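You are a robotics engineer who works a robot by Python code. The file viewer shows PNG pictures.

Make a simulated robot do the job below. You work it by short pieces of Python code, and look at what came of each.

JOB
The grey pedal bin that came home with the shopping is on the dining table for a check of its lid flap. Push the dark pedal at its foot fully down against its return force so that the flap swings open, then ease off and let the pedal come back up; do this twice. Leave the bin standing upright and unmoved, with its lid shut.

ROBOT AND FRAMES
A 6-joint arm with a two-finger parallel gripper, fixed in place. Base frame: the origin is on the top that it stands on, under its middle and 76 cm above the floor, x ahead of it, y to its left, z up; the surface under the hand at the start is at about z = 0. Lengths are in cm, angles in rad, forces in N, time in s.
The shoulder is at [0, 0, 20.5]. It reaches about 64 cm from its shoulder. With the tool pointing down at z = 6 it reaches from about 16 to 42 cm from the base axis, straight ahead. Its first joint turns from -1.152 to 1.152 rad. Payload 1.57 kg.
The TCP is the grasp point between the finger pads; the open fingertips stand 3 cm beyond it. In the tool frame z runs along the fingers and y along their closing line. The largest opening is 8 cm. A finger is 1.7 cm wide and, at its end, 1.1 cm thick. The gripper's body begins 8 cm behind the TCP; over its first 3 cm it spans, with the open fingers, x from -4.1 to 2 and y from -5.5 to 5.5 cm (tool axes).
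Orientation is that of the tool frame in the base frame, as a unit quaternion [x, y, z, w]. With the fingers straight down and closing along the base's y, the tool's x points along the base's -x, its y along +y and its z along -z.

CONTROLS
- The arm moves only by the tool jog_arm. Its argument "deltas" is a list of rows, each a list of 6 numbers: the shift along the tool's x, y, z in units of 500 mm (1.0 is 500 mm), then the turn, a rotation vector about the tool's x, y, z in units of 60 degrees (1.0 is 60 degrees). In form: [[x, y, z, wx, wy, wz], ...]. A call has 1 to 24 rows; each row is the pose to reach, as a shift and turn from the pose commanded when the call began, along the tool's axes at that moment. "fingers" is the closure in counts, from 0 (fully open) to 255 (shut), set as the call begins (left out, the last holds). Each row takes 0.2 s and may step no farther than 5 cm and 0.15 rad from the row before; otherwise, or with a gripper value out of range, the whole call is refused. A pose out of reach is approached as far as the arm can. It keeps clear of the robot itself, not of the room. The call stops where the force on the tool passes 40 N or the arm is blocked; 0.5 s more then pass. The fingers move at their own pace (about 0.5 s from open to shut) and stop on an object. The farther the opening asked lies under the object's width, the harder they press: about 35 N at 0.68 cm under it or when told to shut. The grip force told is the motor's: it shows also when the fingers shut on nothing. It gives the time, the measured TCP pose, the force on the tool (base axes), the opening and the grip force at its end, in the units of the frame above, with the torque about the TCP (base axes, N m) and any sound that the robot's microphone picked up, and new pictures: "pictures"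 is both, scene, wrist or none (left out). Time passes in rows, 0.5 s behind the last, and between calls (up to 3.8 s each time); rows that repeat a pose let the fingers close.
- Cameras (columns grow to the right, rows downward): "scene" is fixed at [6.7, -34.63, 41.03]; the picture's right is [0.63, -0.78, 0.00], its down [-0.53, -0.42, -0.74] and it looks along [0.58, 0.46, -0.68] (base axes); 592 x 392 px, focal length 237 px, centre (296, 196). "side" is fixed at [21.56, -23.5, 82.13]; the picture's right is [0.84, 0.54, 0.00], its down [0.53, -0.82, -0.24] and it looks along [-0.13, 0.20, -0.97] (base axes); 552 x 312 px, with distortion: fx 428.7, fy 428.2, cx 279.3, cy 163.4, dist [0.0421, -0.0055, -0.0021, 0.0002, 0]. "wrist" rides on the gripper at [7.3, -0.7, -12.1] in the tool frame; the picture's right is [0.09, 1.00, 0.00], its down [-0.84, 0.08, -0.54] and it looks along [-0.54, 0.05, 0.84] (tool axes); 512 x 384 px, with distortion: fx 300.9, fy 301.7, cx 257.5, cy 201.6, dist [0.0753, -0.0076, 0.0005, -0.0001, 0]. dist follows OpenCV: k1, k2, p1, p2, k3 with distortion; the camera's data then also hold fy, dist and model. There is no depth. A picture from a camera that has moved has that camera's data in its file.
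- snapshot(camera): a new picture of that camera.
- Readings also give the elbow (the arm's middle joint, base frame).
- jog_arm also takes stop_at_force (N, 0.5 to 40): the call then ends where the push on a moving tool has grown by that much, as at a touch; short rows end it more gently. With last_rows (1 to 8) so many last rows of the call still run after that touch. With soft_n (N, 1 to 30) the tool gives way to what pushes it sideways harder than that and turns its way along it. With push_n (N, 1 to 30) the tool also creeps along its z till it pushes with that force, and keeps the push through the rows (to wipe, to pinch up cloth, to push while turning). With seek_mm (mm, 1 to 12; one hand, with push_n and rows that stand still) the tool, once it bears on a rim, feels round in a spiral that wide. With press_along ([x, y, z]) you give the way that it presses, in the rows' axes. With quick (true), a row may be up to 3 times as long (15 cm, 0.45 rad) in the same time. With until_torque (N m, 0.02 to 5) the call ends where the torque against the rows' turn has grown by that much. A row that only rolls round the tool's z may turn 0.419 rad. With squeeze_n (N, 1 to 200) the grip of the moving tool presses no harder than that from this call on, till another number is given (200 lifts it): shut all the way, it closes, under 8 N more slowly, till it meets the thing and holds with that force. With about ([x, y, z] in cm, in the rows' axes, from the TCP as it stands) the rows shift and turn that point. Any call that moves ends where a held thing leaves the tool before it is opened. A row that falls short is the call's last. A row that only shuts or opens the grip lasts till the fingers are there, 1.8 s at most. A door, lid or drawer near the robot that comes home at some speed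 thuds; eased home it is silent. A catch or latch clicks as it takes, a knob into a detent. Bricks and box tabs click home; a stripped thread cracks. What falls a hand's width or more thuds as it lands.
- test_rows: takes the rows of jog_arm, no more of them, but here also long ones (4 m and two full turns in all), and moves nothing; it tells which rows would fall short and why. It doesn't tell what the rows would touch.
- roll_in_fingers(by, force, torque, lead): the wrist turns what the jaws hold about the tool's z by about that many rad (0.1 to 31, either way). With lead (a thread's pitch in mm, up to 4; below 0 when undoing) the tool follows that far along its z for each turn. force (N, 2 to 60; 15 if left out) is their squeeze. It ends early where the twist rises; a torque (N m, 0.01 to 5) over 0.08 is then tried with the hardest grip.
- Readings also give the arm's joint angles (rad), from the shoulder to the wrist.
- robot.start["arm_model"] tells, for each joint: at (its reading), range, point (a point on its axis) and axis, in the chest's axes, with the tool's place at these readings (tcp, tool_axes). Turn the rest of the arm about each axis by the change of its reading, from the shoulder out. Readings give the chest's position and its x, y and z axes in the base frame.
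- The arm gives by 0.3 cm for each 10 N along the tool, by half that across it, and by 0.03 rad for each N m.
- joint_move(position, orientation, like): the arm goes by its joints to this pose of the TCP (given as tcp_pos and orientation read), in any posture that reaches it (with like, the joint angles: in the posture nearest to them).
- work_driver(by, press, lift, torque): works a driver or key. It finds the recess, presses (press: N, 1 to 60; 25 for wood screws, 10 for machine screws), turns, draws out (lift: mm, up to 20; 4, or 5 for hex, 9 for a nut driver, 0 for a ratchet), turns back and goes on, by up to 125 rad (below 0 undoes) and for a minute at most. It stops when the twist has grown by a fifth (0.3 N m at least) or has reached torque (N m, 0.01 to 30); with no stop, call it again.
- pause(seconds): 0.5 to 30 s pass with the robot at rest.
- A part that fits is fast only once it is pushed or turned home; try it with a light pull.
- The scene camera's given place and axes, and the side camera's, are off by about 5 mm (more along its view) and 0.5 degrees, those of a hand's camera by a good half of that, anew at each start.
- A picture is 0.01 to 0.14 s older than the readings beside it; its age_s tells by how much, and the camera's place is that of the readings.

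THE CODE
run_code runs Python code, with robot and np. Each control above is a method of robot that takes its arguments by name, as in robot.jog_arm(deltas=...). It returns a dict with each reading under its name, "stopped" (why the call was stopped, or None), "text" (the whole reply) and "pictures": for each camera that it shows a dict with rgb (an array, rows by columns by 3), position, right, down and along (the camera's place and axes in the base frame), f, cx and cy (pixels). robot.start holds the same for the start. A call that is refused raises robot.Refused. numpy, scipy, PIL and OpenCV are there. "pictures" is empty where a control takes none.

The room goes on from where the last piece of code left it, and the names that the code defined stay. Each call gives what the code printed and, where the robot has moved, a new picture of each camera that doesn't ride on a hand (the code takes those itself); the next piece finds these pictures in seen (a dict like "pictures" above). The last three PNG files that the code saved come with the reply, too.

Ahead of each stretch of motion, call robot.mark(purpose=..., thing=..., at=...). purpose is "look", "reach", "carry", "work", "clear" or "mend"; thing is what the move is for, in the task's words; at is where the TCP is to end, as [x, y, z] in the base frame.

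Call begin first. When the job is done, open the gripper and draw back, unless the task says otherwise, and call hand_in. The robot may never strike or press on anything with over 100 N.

Request:
begin()

```text
The code runs in /workdir/runs/start0.
clock: 0.0
tcp_pos: [23.84, -14.82, 20.5]
orientation: [-0.001, 1.0, 0.0, 0.0]
wrist_force: [0.1, 0.0, 0.4]
torque: [0.01, 0.01, -0.01]
gripper_width: 8.0
finger_force: 0.1
joint angles: [0.412, 0.265, 0.0, 1.419, 0.0, 1.456, -0.414]
elbow: [7.26, -3.1, 41.81]
chest position: [-0.01, 0.03, 20.49]
chest axes: [[1.0, 0.0, 0.0], [0.0, 1.0, 0.0], [0.0, 0.0, 1.0]]
at 0 s; pictures: scene, side
```

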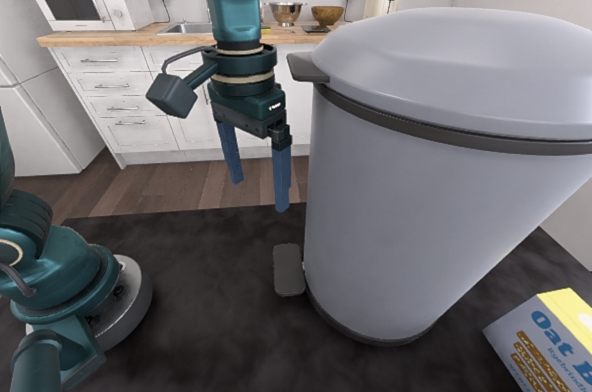

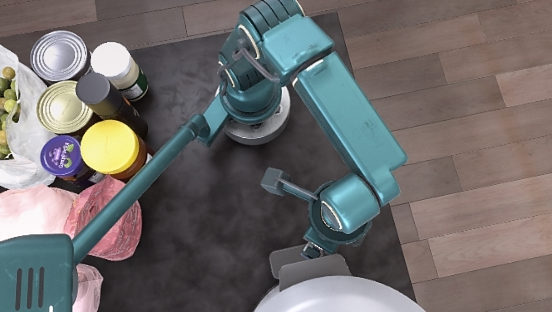

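```python
from PIL import Image
print(robot.start.keys())
print(robot.start['arm_model'])
P={}
for c in ['scene','side','wrist']:
    r=robot.snapshot(camera=c)
    p=r['pictures'][c]; P[c]=p
    print(c,{k:v for k,v in p.items() if k!='rgb'})
    im=Image.fromarray(p['rgb']); im.resize((im.width*3,im.height*3),Image.LANCZOS).save(c+'0.png')
```

```text
dict_keys(['stopped', 'text', 'clock', 'tcp_pos', 'orientation', 'wrist_force', 'torque', 'gripper_width', 'finger_force', 'joint angles', 'elbow', 'chest position', 'chest axes', 'pictures', 'arm_model'])
{'at': [0.4119, 0.26616, 0.0, 1.41843, 0.00017, 1.45648, -0.41277], 'range': [[-1.11701, 1.11701], [-1.46608, 2.05949], [0.0, 0.0], [0.03491, 2.56563], [-2.86234, 2.86234], [-2.00713, 2.00713], [-3.00197, 3.00197]], 'point': [[0.0, 0.0, -10.5], [0.0, 0.0, 0.0], [1.64, -0.72, 6.57], [7.54, -3.29, 21.27], [13.41, -5.86, 22.9], [23.76, -14.79, 21.4], [23.76, -14.79, 15.5]], 'axis': [[0.0, 0.0, -1.0], [0.4004, 0.9164, 0.0], [0.0, 0.0, 0.0], [0.4004, 0.9164, 0.0], [0.9104, -0.3978, -0.1135], [0.4004, 0.9164, 0.0002], [0.0006, 0.0, -1.0]], 'slides': [False, False, False, False, False, False, False], 'tcp': [23.77, -14.79, 0.0], 'tool_axes': [[-1.0, -0.0009, -0.0006], [-0.0009, 1.0, 0.0], [0.0006, 0.0, -1.0]]}
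scene {'position': array([  6.7 , -34.63,  41.03]), 'right': array([ 0.6251, -0.7806,  0.    ]), 'down': array([-0.5271, -0.4221, -0.7376]), 'along': array([ 0.5757,  0.461 , -0.6753]), 'f': 236.7, 'cx': 296.0, 'cy': 196.0, 'age_s': 0.029}
side {'position': array([ 21.56, -23.5 ,  82.13]), 'right': array([0.8392, 0.5438, 0.    ]), 'down': array([ 0.5284, -0.8155, -0.2361]), 'along': array([-0.1284,  0.1982, -0.9717]), 'f': 428.7, 'cx': 279.3, 'cy': 163.4, 'fy': 428.2, 'dist': array([ 0.0421, -0.0055, -0.0021,  0.0002,  0.    ]), 'model': 'radial', 'age_s': 0.104}
wrist {'position': array([ 16.58, -15.45,  32.67]), 'right': array([-9.270e-02,  9.957e-01,  4.000e-04]), 'down': array([0.837 , 0.0777, 0.5416]), 'along': array([ 0.5392,  0.0506, -0.8407]), 'f': 300.9, 'cx': 257.5, 'cy': 201.6, 'fy': 301.7, 'dist': array([ 0.0753, -0.0076,  0.0005, -0.0001,  0.    ]), 'model': 'radial', 'age_s': 0.024}
at 0 s; pictures: scene0.png, side0.png, wrist0.png
```

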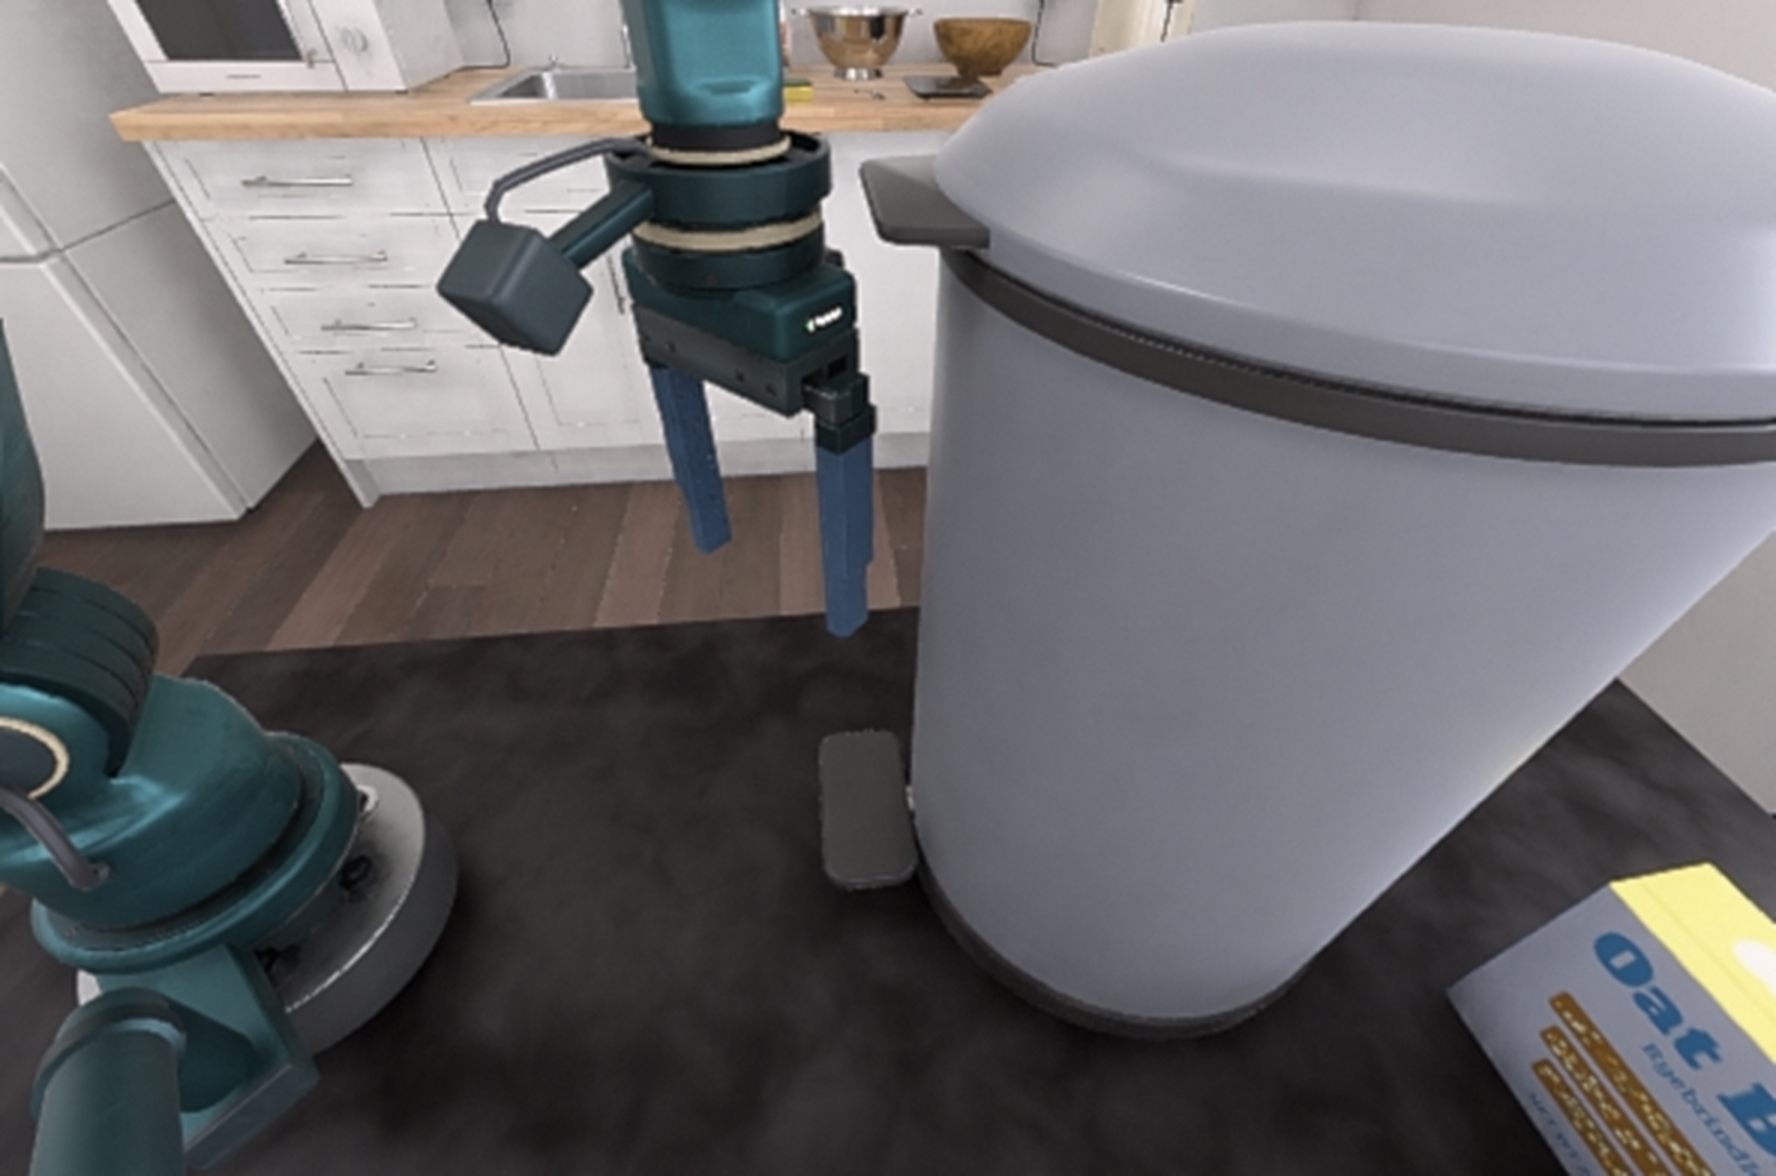

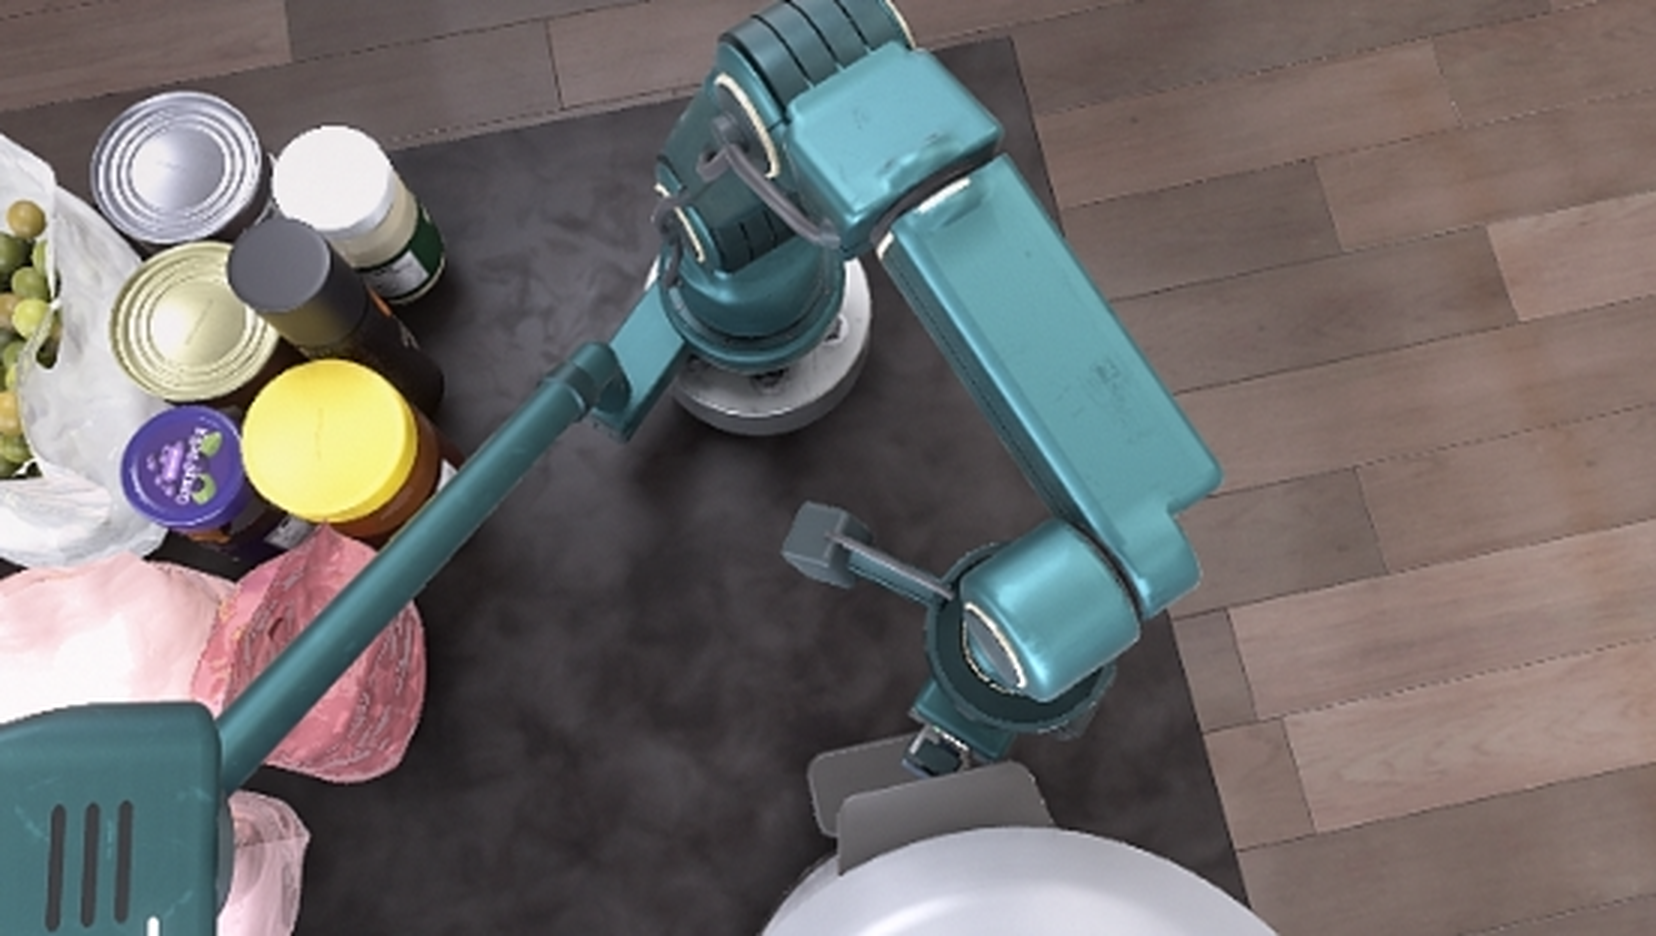

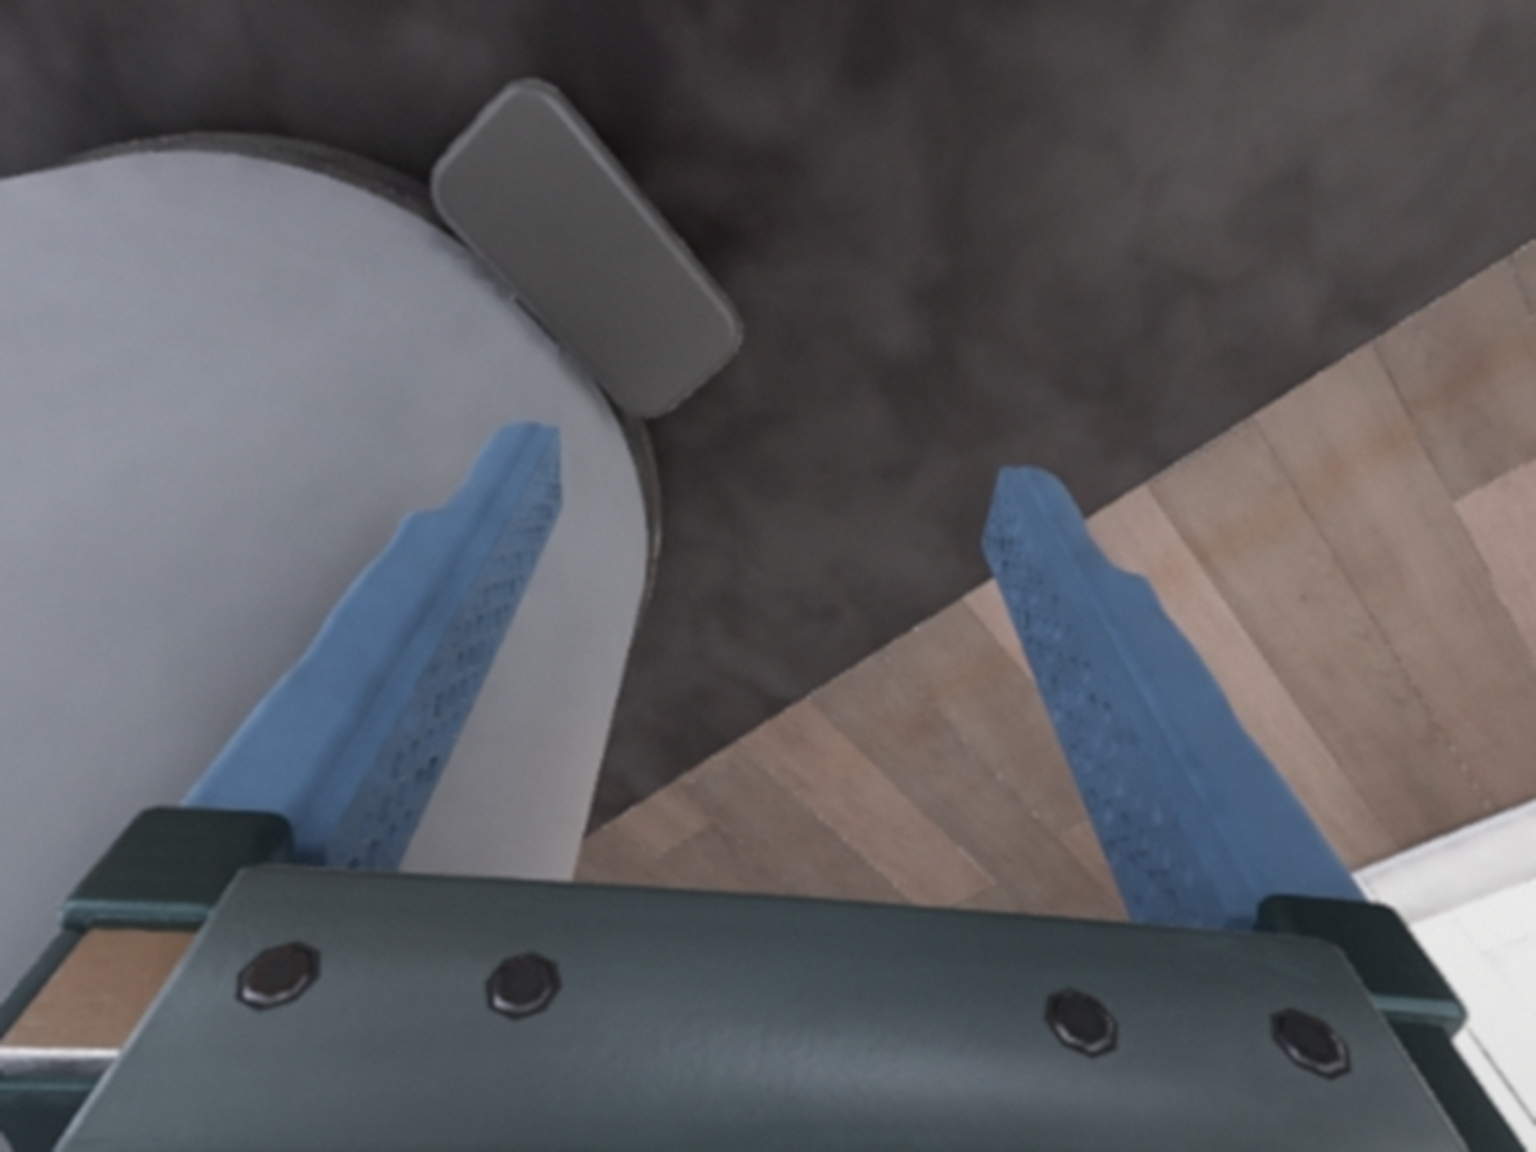

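```python
import cv2
from scipy.spatial.transform import Rotation as Rot
def KD(p):
    return np.array([[p['f'],0,p['cx']],[0,p.get('fy',p['f']),p['cy']],[0,0,1.]]), np.array(p.get('dist',np.zeros(5)),float)
def ray(p,u,v):
    K,D=KD(p)
    x,y=cv2.undistortPoints(np.array([[[u,v]]],float),K,D)[0,0]
    d=x*np.array(p['right'])+y*np.array(p['down'])+np.array(p['along'])
    return np.array(p['position'],float), d/np.linalg.norm(d)
def onz(p,u,v,z):
    o,d=ray(p,u,v); return o+d*(z-o[2])/d[2]
def proj(p,X):
    X=np.atleast_2d(X)-np.array(p['position']); K,D=KD(p)
    C=np.stack([X@p['right'],X@p['down'],X@p['along']],1)
    return cv2.projectPoints(C,np.zeros(3),np.zeros(3),K,D)[0][:,0]
def tri(obs):
    A=np.zeros((3,3));b=np.zeros(3);rs=[]
    for p,u,v in obs:
        o,d=ray(p,u,v);M=np.eye(3)-np.outer(d,d);A+=M;b+=M@o;rs.append((o,M))
    X=np.linalg.solve(A,b)
    return X.round(2),[round(float(np.linalg.norm(M@(X-o))),2) for o,M in rs]
def crop(p,box,s,name,g=1.0):
    a=(255*(p['rgb']/255.)**g).astype(np.uint8)
    im=Image.fromarray(a).crop(box); im=im.resize((im.width*s,im.height*s),Image.BICUBIC); im.save(name)
S,D_,W=P['scene'],P['side'],P['wrist']
for a,b in [((820,733),(752,335)),((897,728),(640,432)),((918,883),(422,180)),((826,891),(532,66))]:
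    print(tri([(S,a[0]/3,a[1]/3),(W,b[0]/3,b[1]/3)]))
print(tri([(S,826/3,891/3),(W,532/3,66/3),(D_,803/3,757/3)]))
print('tab',tri([(S,878/3,232/3),(D_,838/3,798/3)]),tri([(S,858/3,160/3),(D_,1028/3,757/3)]))
crop(S,(250,220,350,320),10,'a.png',0.7);crop(D_,(250,220,380,312),9,'b.png',0.8);crop(W,(120,10,270,160),7,'c.png',0.7)
```

```text
(array([ 24.44, -15.27,   5.41]), [0.13, 0.13])
(array([ 27.84, -18.59,   5.21]), [0.18, 0.18])
(array([ 21.5 , -25.04,   3.58]), [0.19, 0.19])
(array([ 18.2 , -21.61,   3.78]), [0.37, 0.37])
(array([ 18.26, -21.89,   3.75]), [0.57, 0.32, 0.53])
tab (array([ 21.26, -23.1 ,  35.76]), [0.34, 0.34]) (array([ 26.1 , -18.31,  35.92]), [0.32, 0.32])
at 0 s; pictures: a.png, b.png, c.png
```

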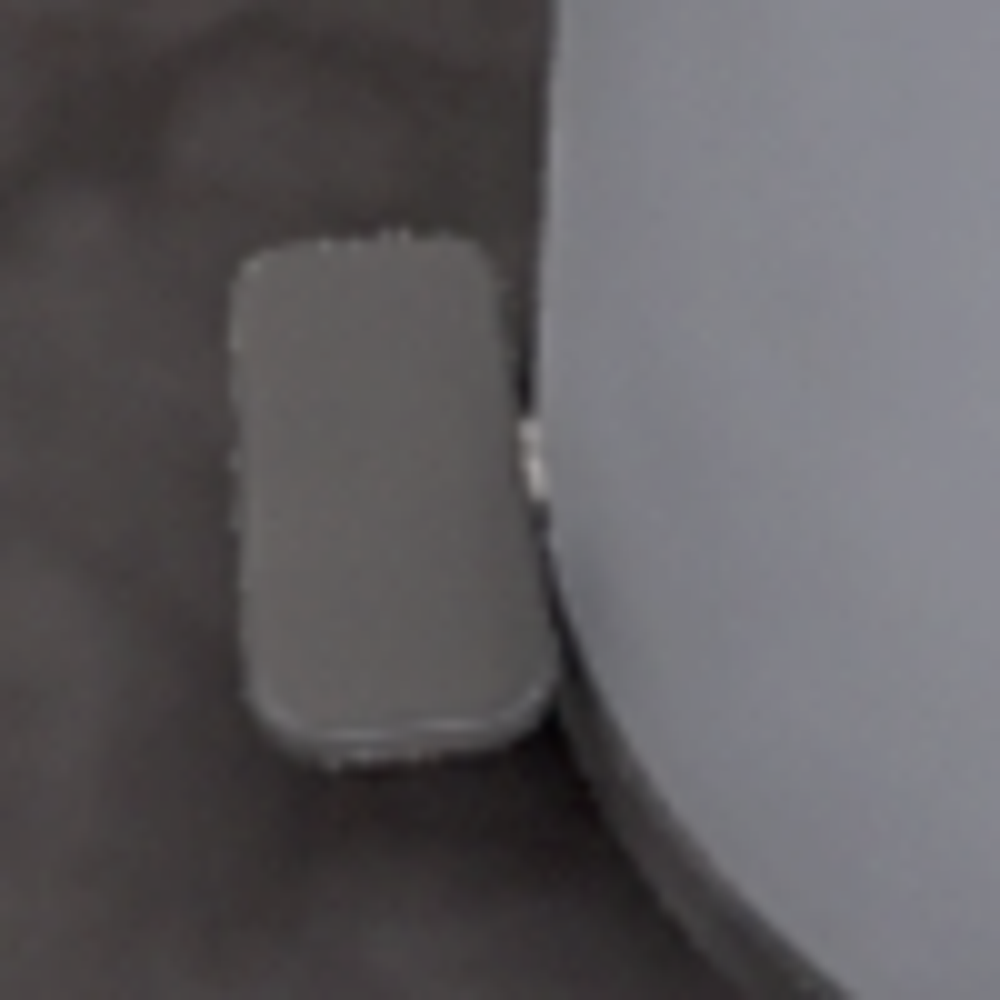

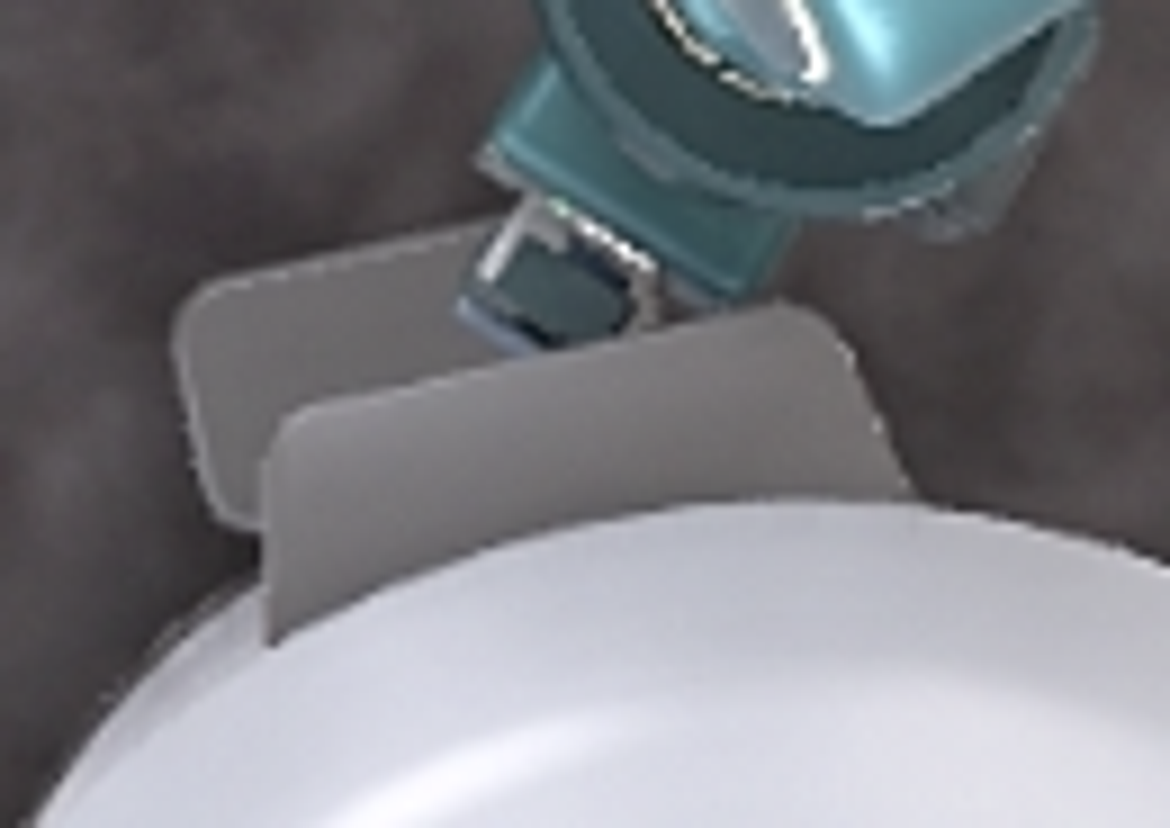

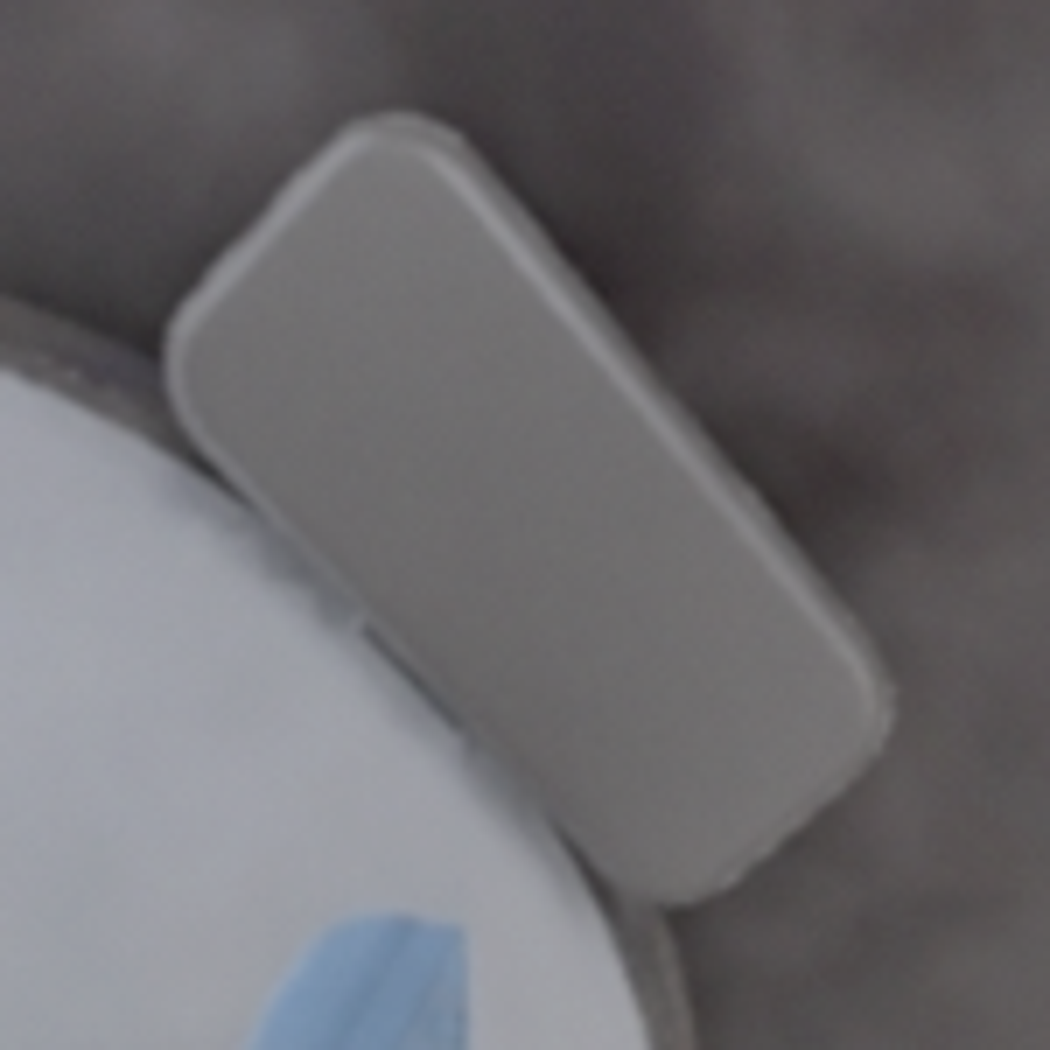

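```python
from scipy.optimize import least_squares
def circ(pts):
    pts=np.array(pts)[:,:2]
    r=least_squares(lambda q:np.linalg.norm(pts-q[:2],axis=1)-q[2],[33,-31,12]);return r.x.round(2),r.fun.round(2)
b1=[onz(S,u/3,v/3,0) for u,v in [(920,888),(945,935),(1000,985),(1080,1025),(1160,1038),(1230,1030),(1285,995)]]
b2=[onz(W,u/3,v/3,0) for u,v in [(100,150),(200,131),(300,143),(420,183)]]
print(circ(b1),circ(b1+b2))
# rim band's lower edge
for z in (31,32,33,34):
    print(z,circ([onz(S,u/3,v/3,z) for u,v in [(945,265),(1000,315),(1100,362),(1250,410),(1400,440),(1600,463),(1770,463)]]))
def ortho(p,z,x0=12,x1=36,y0=-32,y1=-8,s=22):
    xs=np.linspace(x0,x1,(x1-x0)*s,endpoint=False);ys=np.linspace(y1,y0,(y1-y0)*s,endpoint=False)
    X,Y=np.meshgrid(xs,ys);uv=proj(p,np.stack([X.ravel(),Y.ravel(),np.full(X.size,z)],1)).reshape(X.shape+(2,)).astype(np.float32)
    a=cv2.remap((255*(p['rgb']/255.)**0.7).astype(np.uint8),uv[...,0]-.5,uv[...,1]-.5,cv2.INTER_CUBIC)
    for x in range(x0,x1,2): a[:,(x-x0)*s]=(0,160,0) if x%10 else (255,0,0)
    for y in range(y1,y0,-2): a[(y1-y)*s]=(0,160,0) if y%10 else (255,0,0)
    return a
Image.fromarray(np.vstack([np.hstack([ortho(p,z) for p in (S,W,D_)]) for z in (4,5)])).save('a.png')
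# camera check on the fingertips
for sy in(-1,1):
    X=np.array([23.84,-14.82+sy*4.55,17.5]);print(proj(S,X)*3,proj(W,X)*3)
```

```text
(array([ 34.26, -30.24,  13.22]), array([-0.11,  0.14,  0.03, -0.05, -0.08,  0.06,  0.  ])) (array([ 34.63, -30.35,  13.32]), array([ 0.17,  0.43,  0.29,  0.16,  0.04,  0.09, -0.08, -0.07, -0.18,
       -0.38, -0.47]))
31 (array([ 45.99, -29.33,  18.36]), array([-0.04,  0.07, -0.01,  0.03, -0.06, -0.02,  0.03]))
32 (array([ 42.07, -29.85,  16.53]), array([-0.04,  0.06, -0.01,  0.02, -0.05, -0.02,  0.03]))
33 (array([ 38.16, -30.38,  14.7 ]), array([-0.03,  0.06, -0.01,  0.02, -0.04, -0.02,  0.03]))
34 (array([ 34.24, -30.91,  12.87]), array([-0.03,  0.05, -0.01,  0.02, -0.04, -0.01,  0.02]))
[[862.06342209 628.71031594]] [[519.50223968 469.54847763]]
[[728.62938361 550.3494017 ]] [[1012.68970817  511.43269264]]
at 0 s; pictures: a.png
```

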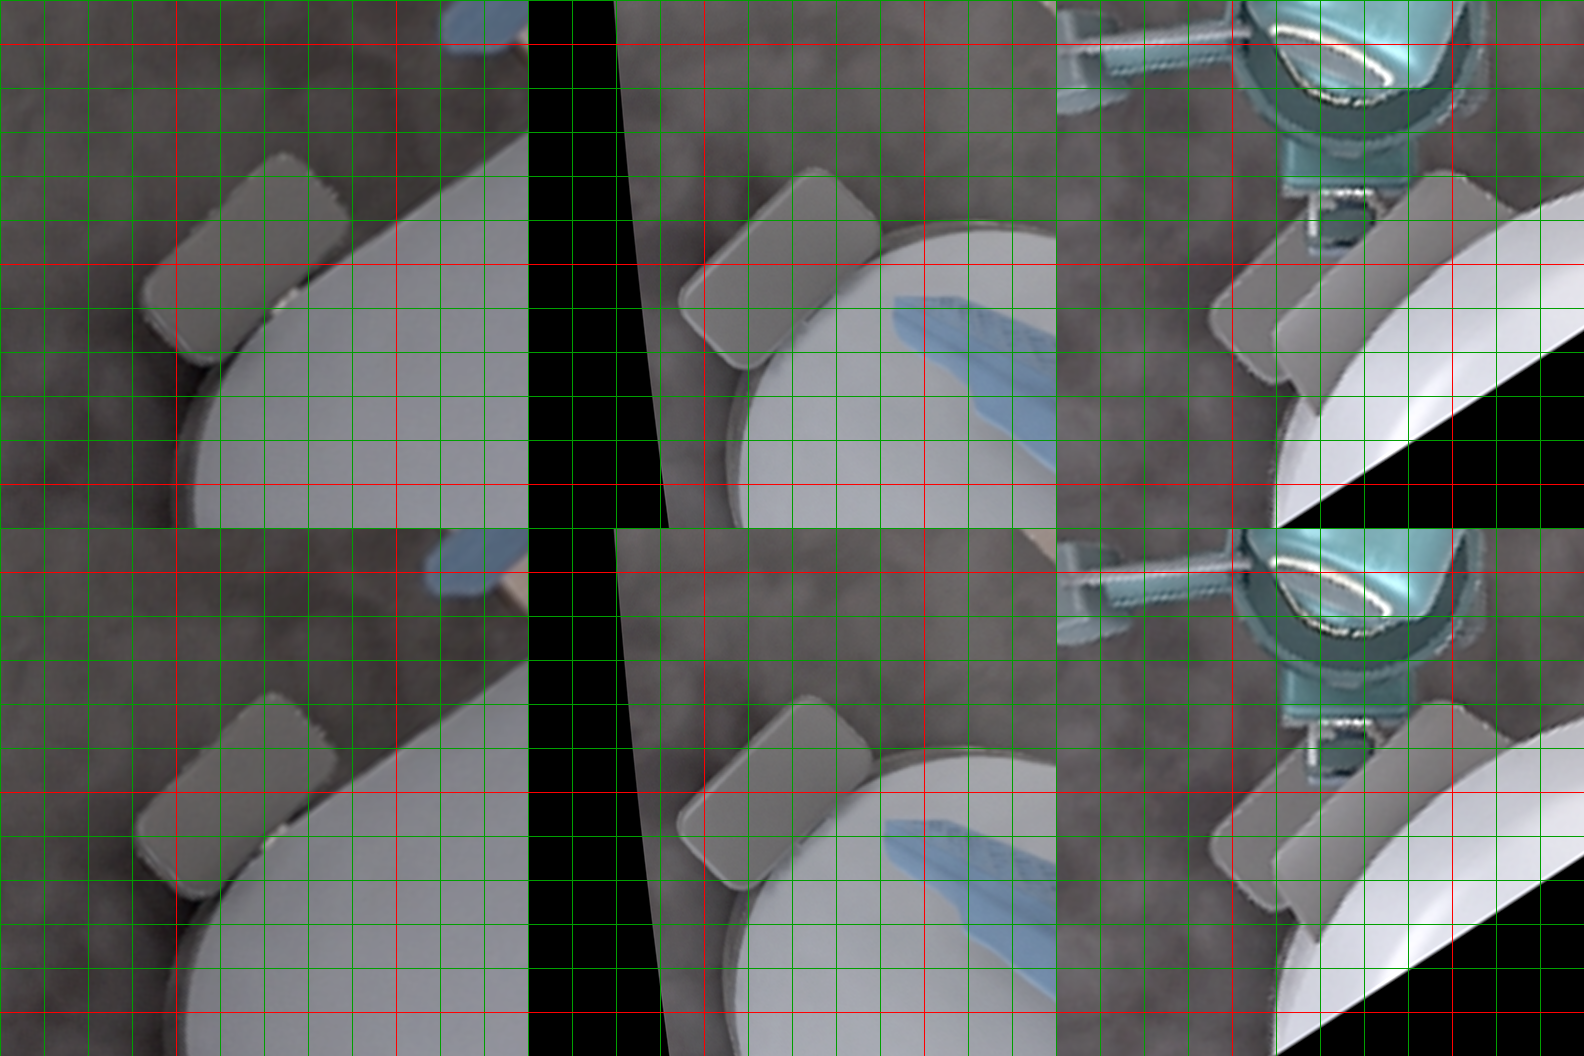

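```python
BC=np.array([34.3,-31.0]);BR=12.9
d=np.array([1,-1,0])/np.sqrt(2);up=np.array([0,0,1.])
def Rtool(t):
    z=np.sin(t)*d-np.cos(t)*up;x=-np.cos(t)*d-np.sin(t)*up
    return Rot.from_matrix(np.stack([x,np.cross(z,x),z],1))
def rows(p0,R0,poses):
    return [list(map(float,np.r_[R0.inv().apply(p-p0)/50,(R0.inv()*R).as_rotvec()/np.radians(60)])) for p,R in poses]
def box(x,y,z): return np.array([[a,b,c] for a in np.linspace(*x,4) for b in np.linspace(*y,7) for c in np.linspace(*z,3)])
def cyl(r,z): return np.array([[r*np.cos(a),r*np.sin(a),c] for a in np.linspace(0,6.28,24) for c in np.linspace(*z,5)])
def clear(p,R,w=4):
    out=[]
    for pts in (box((-.85,.85),(-w-1.3,w+1.3),(-8,3)),box((-4.1,2),(-4.2,4.2),(-13,-8)),cyl(4,(-25,-13))):
        X=R.apply(pts)+p;c=np.linalg.norm(X[:,:2]-BC,axis=1)-BR
        q=X-np.array([23.7,-20.7,35.6]);a=q@d;b=q@np.cross(up,d)
        t=np.sqrt(np.minimum(a,0)**2+np.maximum(abs(b)-4,0)**2+np.maximum(abs(q[:,2])-1.5,0)**2)
        out+= [round(float(c.min()),1),round(float(t.min()),1)]
    return out
ss=lambda s:np.clip(s,0,1)**2*(3-2*np.clip(s,0,1))
p0=np.array(robot.start['tcp_pos'],float);R0=Rot.from_quat(robot.start['orientation'])
R1=Rtool(np.radians(20));zt=R1.apply([0,0,1])
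p1=np.array([23.45,-20.35,7.0])-3*zt
N=13;poses=[]
c1=p0+np.array([-2.5,1.5,-3.5]);c2=p1+np.array([-0.5,0.5,4.5])
for i in range(1,N+1):
    s=ss(i/N);p=(1-s)**3*p0+3*s*(1-s)**2*c1+3*s*s*(1-s)*c2+s**3*p1
    R=R0*Rot.from_rotvec((R0.inv()*R1).as_rotvec()*ss(i/(N-1)));poses.append((p,R))
print(clear(p0,R0))
for i,(p,R) in enumerate(poses): print(p.round(1),clear(p,R,4 if i<4 else 0))
rw=rows(p0,R0,poses)
print(robot.test_rows(deltas=rw+rows(p0,R0,[(p1-6*up,R1)]))['text'])
```

```text
[1.6, 5.6, 0.7, 0.6, 2.4, 0.1]
[ 23.7 -14.8  20.3] [1.8, 5.8, 0.8, 0.7, 2.6, 0.4]
[ 23.4 -14.6  19.8] [2.2, 6.2, 1.2, 1.1, 3.1, 0.9]
[ 23.  -14.6  19.1] [2.6, 7.0, 1.6, 1.7, 3.7, 1.7]
[ 22.6 -14.8  18.2] [3.0, 8.0, 1.9, 2.5, 4.2, 2.4]
[ 22.3 -15.3  17.2] [5.1, 9.9, 2.2, 3.5, 4.5, 3.0]
[ 22.2 -16.   16.1] [4.5, 10.9, 2.3, 4.5, 4.6, 3.6]
[ 22.2 -16.9  15. ] [3.8, 11.9, 2.4, 5.6, 4.6, 4.0]
[ 22.2 -17.8  13.8] [3.1, 13.0, 2.5, 6.8, 4.4, 4.2]
[ 22.4 -18.6  12.6] [2.5, 14.1, 2.5, 8.0, 4.3, 4.7]
[ 22.5 -19.2  11.6] [2.0, 15.1, 2.4, 9.1, 4.2, 5.2]
[ 22.6 -19.5  10.7] [1.7, 16.0, 2.3, 10.0, 4.1, 5.5]
[ 22.7 -19.6  10. ] [1.5, 16.6, 2.3, 10.6, 4.1, 5.7]
[ 22.7 -19.6   9.8] [1.5, 16.8, 2.2, 10.9, 4.1, 5.7]
would fall short: row 14 (row 14: the arm can't take that pose from this posture; short by 1.4 cm and 0.0 rad; another posture of the arm reaches the last pose)
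at 0 s; pictures: scene, side
```

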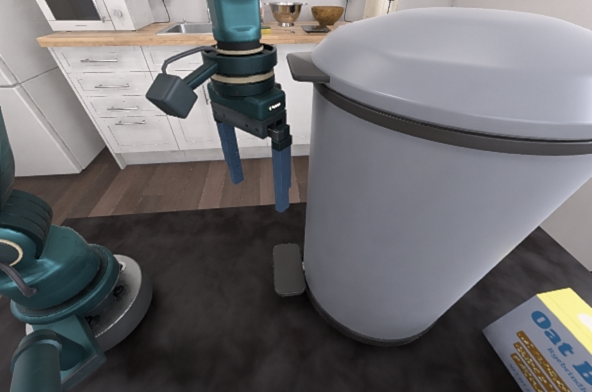

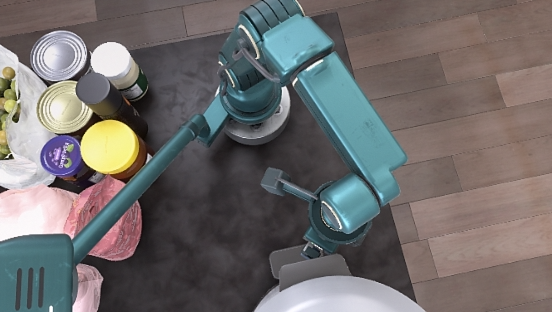

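```python
am=robot.start['arm_model']
def fk(q):
    T=np.eye(4)
    for i in range(7):
        a=np.array(am['axis'][i]);
        if not a.any(): continue
        Rm=Rot.from_rotvec(a/np.linalg.norm(a)*(q[i]-am['at'][i])).as_matrix();pt=np.array(am['point'][i])
        M=np.eye(4);M[:3,:3]=Rm;M[:3,3]=pt-Rm@pt;T=T@M
    return T[:3,:3]@am['tcp']+T[:3,3]+[0,0,20.5],Rot.from_matrix(T[:3,:3]@np.array(am['tool_axes']).T)
def ik(p,R):
    def f(q):
        a,b=fk(q);return np.r_[a-p,20*(b*R.inv()).as_rotvec(),q[2]]
    return least_squares(f,am['at']).x.round(3)
for t in (10,13,15,17,20,25):
    R=Rtool(np.radians(t))
    for z in (3,2,1.5,1,0.5):
        p=np.array([23.45,-20.35,z])-3*R.apply([0,0,1])
        print(t,z,ik(p,R),robot.test_rows(deltas=rw+rows(p0,R0,[(p+3*up,R),(p,R)]))['text'])
```

```text
10 3 [ 0.553  0.446  0.     1.985 -0.078  0.542  0.296] every row is in reach
10 2 [ 0.553  0.477  0.     2.    -0.084  0.497  0.303] every row is in reach
10 1.5 [ 0.553  0.492 -0.     2.007 -0.088  0.474  0.307] every row is in reach
10 1 [ 0.553  0.508  0.     2.013 -0.092  0.452  0.312] every row is in reach
10 0.5 [ 0.553  0.524  0.     2.019 -0.096  0.43   0.317] every row is in reach
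13 3 [ 0.542  0.411 -0.     2.075 -0.128  0.438  0.353] every row is in reach
13 2 [ 0.542  0.443 -0.     2.091 -0.143  0.39   0.369] every row is in reach
13 1.5 [ 0.543  0.46  -0.     2.099 -0.152  0.366  0.379] every row is in reach
13 1 [ 0.543  0.477  0.     2.107 -0.162  0.342  0.389] every row is in reach
13 0.5 [ 0.543  0.494 -0.     2.114 -0.174  0.318  0.401] every row is in reach
15 3 [ 0.535  0.39  -0.     2.137 -0.18   0.366  0.41 ] every row is in reach
15 2 [ 0.536  0.423 -0.     2.156 -0.208  0.315  0.439] every row is in reach
15 1.5 [ 0.537  0.44   0.     2.166 -0.226  0.289  0.457] every row is in reach
15 1 [ 0.538  0.457 -0.     2.175 -0.247  0.263  0.479] every row is in reach
15 0.5 [ 0.539  0.475 -0.     2.185 -0.274  0.236  0.505] every row is in reach
17 3 [ 0.53   0.369 -0.     2.205 -0.262  0.289  0.497] every row is in reach
17 2 [ 0.533  0.403  0.     2.23  -0.323  0.233  0.557] every row is in reach
17 1.5 [ 0.535  0.42   0.     2.244 -0.368  0.203  0.601] every row is in reach
17 1 [ 0.54   0.437 -0.     2.261 -0.433  0.17   0.663] every row is in reach
17 0.5 [ 0.548  0.453  0.     2.286 -0.543  0.133  0.766] every row is in reach
20 3 [ 0.539  0.337  0.     2.338 -0.582  0.152  0.808] every row is in reach
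20 2 [ 0.689  0.358 -0.     2.436 -1.576  0.033  1.666] would fall short: row 15 (row 15: the arm can't take that pose from this posture; short by 0.4 cm and 0.0 rad; another posture of the arm reaches the last pose)
20 1.5 [ 0.794  0.385 -0.     2.405 -2.205 -0.004  2.197] would fall short: row 15 (row 15: the arm can't take that pose from this posture; short by 0.8 cm and 0.0 rad; another posture of the arm reaches the last pose)
20 1 [ 0.847  0.418  0.     2.337 -2.681 -0.044  2.624] would fall short: row 15 (row 15: the arm can't take that pose from this posture; short by 1.4 cm and 0.0 rad; another posture of the arm reaches the last pose)
20 0.5 [ 0.847  0.441  0.     2.32  -2.766 -0.039  2.709] would fall short: row 15 (row 15: the arm can't take that pose from this posture; short by 1.8 cm and 0.0 rad; no clear posture reaches the last pose from here; it does with the tool turned by [-0.175, 0.175, -0.087] rad about the base axes)
25 3 [ 0.843  0.322  0.     2.371 -2.941 -0.019  2.888] would fall short: row 15 (row 15: the arm can't take that pose from this posture; short by 2.6 cm and 0.0 rad; no clear posture reaches the last pose from here; it does with the tool turned by [-0.175, 0.175, -0.105] rad about the base axes)
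25 2 [ 0.589  0.355 -0.     2.365 -0.448  0.04   0.629] would fall short: row 14, 15 (row 14: the arm can't take that pose from this posture; short by 0.5 cm and 0.017 rad; no clear posture reaches the last pose from here; it does with the tool turned by [-0.175, 0.175, -0.105] rad about the base axes)
25 1.5 [ 0.591  0.422 -0.     2.278  0.77  -0.062 -0.596] would fall short: row 14, 15 (row 14: the arm can't take that pose from this posture; short by 0.6 cm and 0.017 rad; no clear posture reaches the last pose from here; it does with the tool turned by [-0.175, 0.175, -0.105] rad about the base axes)
25 1 [ 0.846  0.424  0.     2.307  2.856  0.033 -2.911] would fall short: row 14, 15 (row 14: the arm can't take that pose from this posture; short by 0.9 cm and 0.017 rad; no clear posture reaches the last pose from here; it does with the tool turned by [-0.175, 0.175, -0.105] rad about the base axes)
25 0.5 [ 0.848  0.448  0.     2.292  2.77   0.043 -2.827] would fall short: row 14, 15 (row 14: the arm can't take that pose from this posture; short by 1.6 cm and 0.035 rad; no clear posture reaches the last pose from here; it does with the tool turned by [-0.175, 0.175, -0.105] rad about the base axes)
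at 0 s; pictures: scene, side
```

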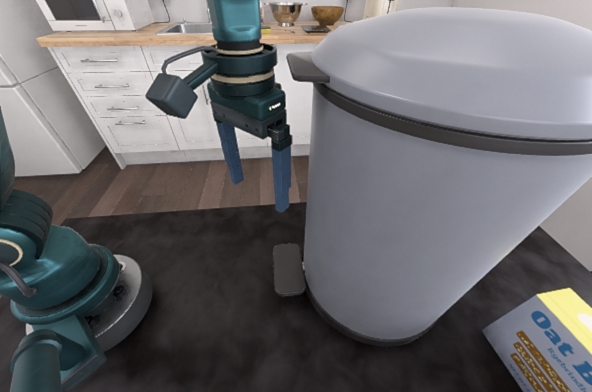

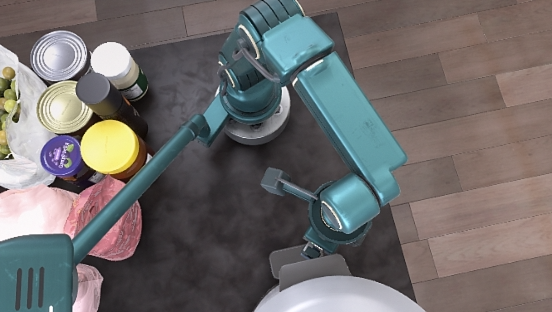

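```python
R1=Rtool(np.radians(15));zt=R1.apply([0,0,1])
p1=np.array([23.3,-20.2,6.5])-3*zt
N=13;poses=[]
c1=p0+np.array([-2.5,1.5,-3.5]);c2=p1+np.array([-0.7,0.7,4.5])
for i in range(1,N+1):
    s=ss(i/N);p=(1-s)**3*p0+3*s*(1-s)**2*c1+3*s*s*(1-s)*c2+s**3*p1
    R=R0*Rot.from_rotvec((R0.inv()*R1).as_rotvec()*ss(i/(N-1)));poses.append((p,R))
cl=np.array([clear(p,R,4 if i<4 else 0) for i,(p,R) in enumerate(poses)]);print(cl[2:].min(0))
rw=rows(p0,R0,poses)
assert cl[2:].min()>1.0
robot.mark(purpose='reach',thing='dark pedal of the grey pedal bin',at=p1.tolist())
r=robot.jog_arm(deltas=rw,fingers=255,pictures='both');print(r['text'])
W1=r['pictures']['wrist'];S1=r['pictures']['scene']
crop(W1,(0,0,512,384),3,'a.png',0.8);crop(S1,(150,80,400,330),5,'b.png',0.8)
```

```text
[1.7 7.  1.4 1.8 2.8 1.5]
clock: 3.0
tcp_pos: [22.75, -19.6, 9.42]
orientation: [0.38, 0.915, -0.051, 0.121]
wrist_force: [0.3, 0.9, 0.2]
torque: [0.0, 0.02, -0.01]
gripper_width: 0.0
finger_force: 26.9
joint angles: [0.529, 0.276, 0.0, 2.08, -0.134, 0.534, 0.365]
elbow: [7.38, -4.28, 41.65]
joints allow a turn about the tool's z of: [2.618, -3.316]
chest position: [-0.01, 0.03, 20.49]
chest axes: [[1.0, 0.0, 0.0], [0.0, 1.0, 0.0], [0.0, 0.0, 1.0]]
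at 3 s; pictures: scene, side, a.png, b.png
```

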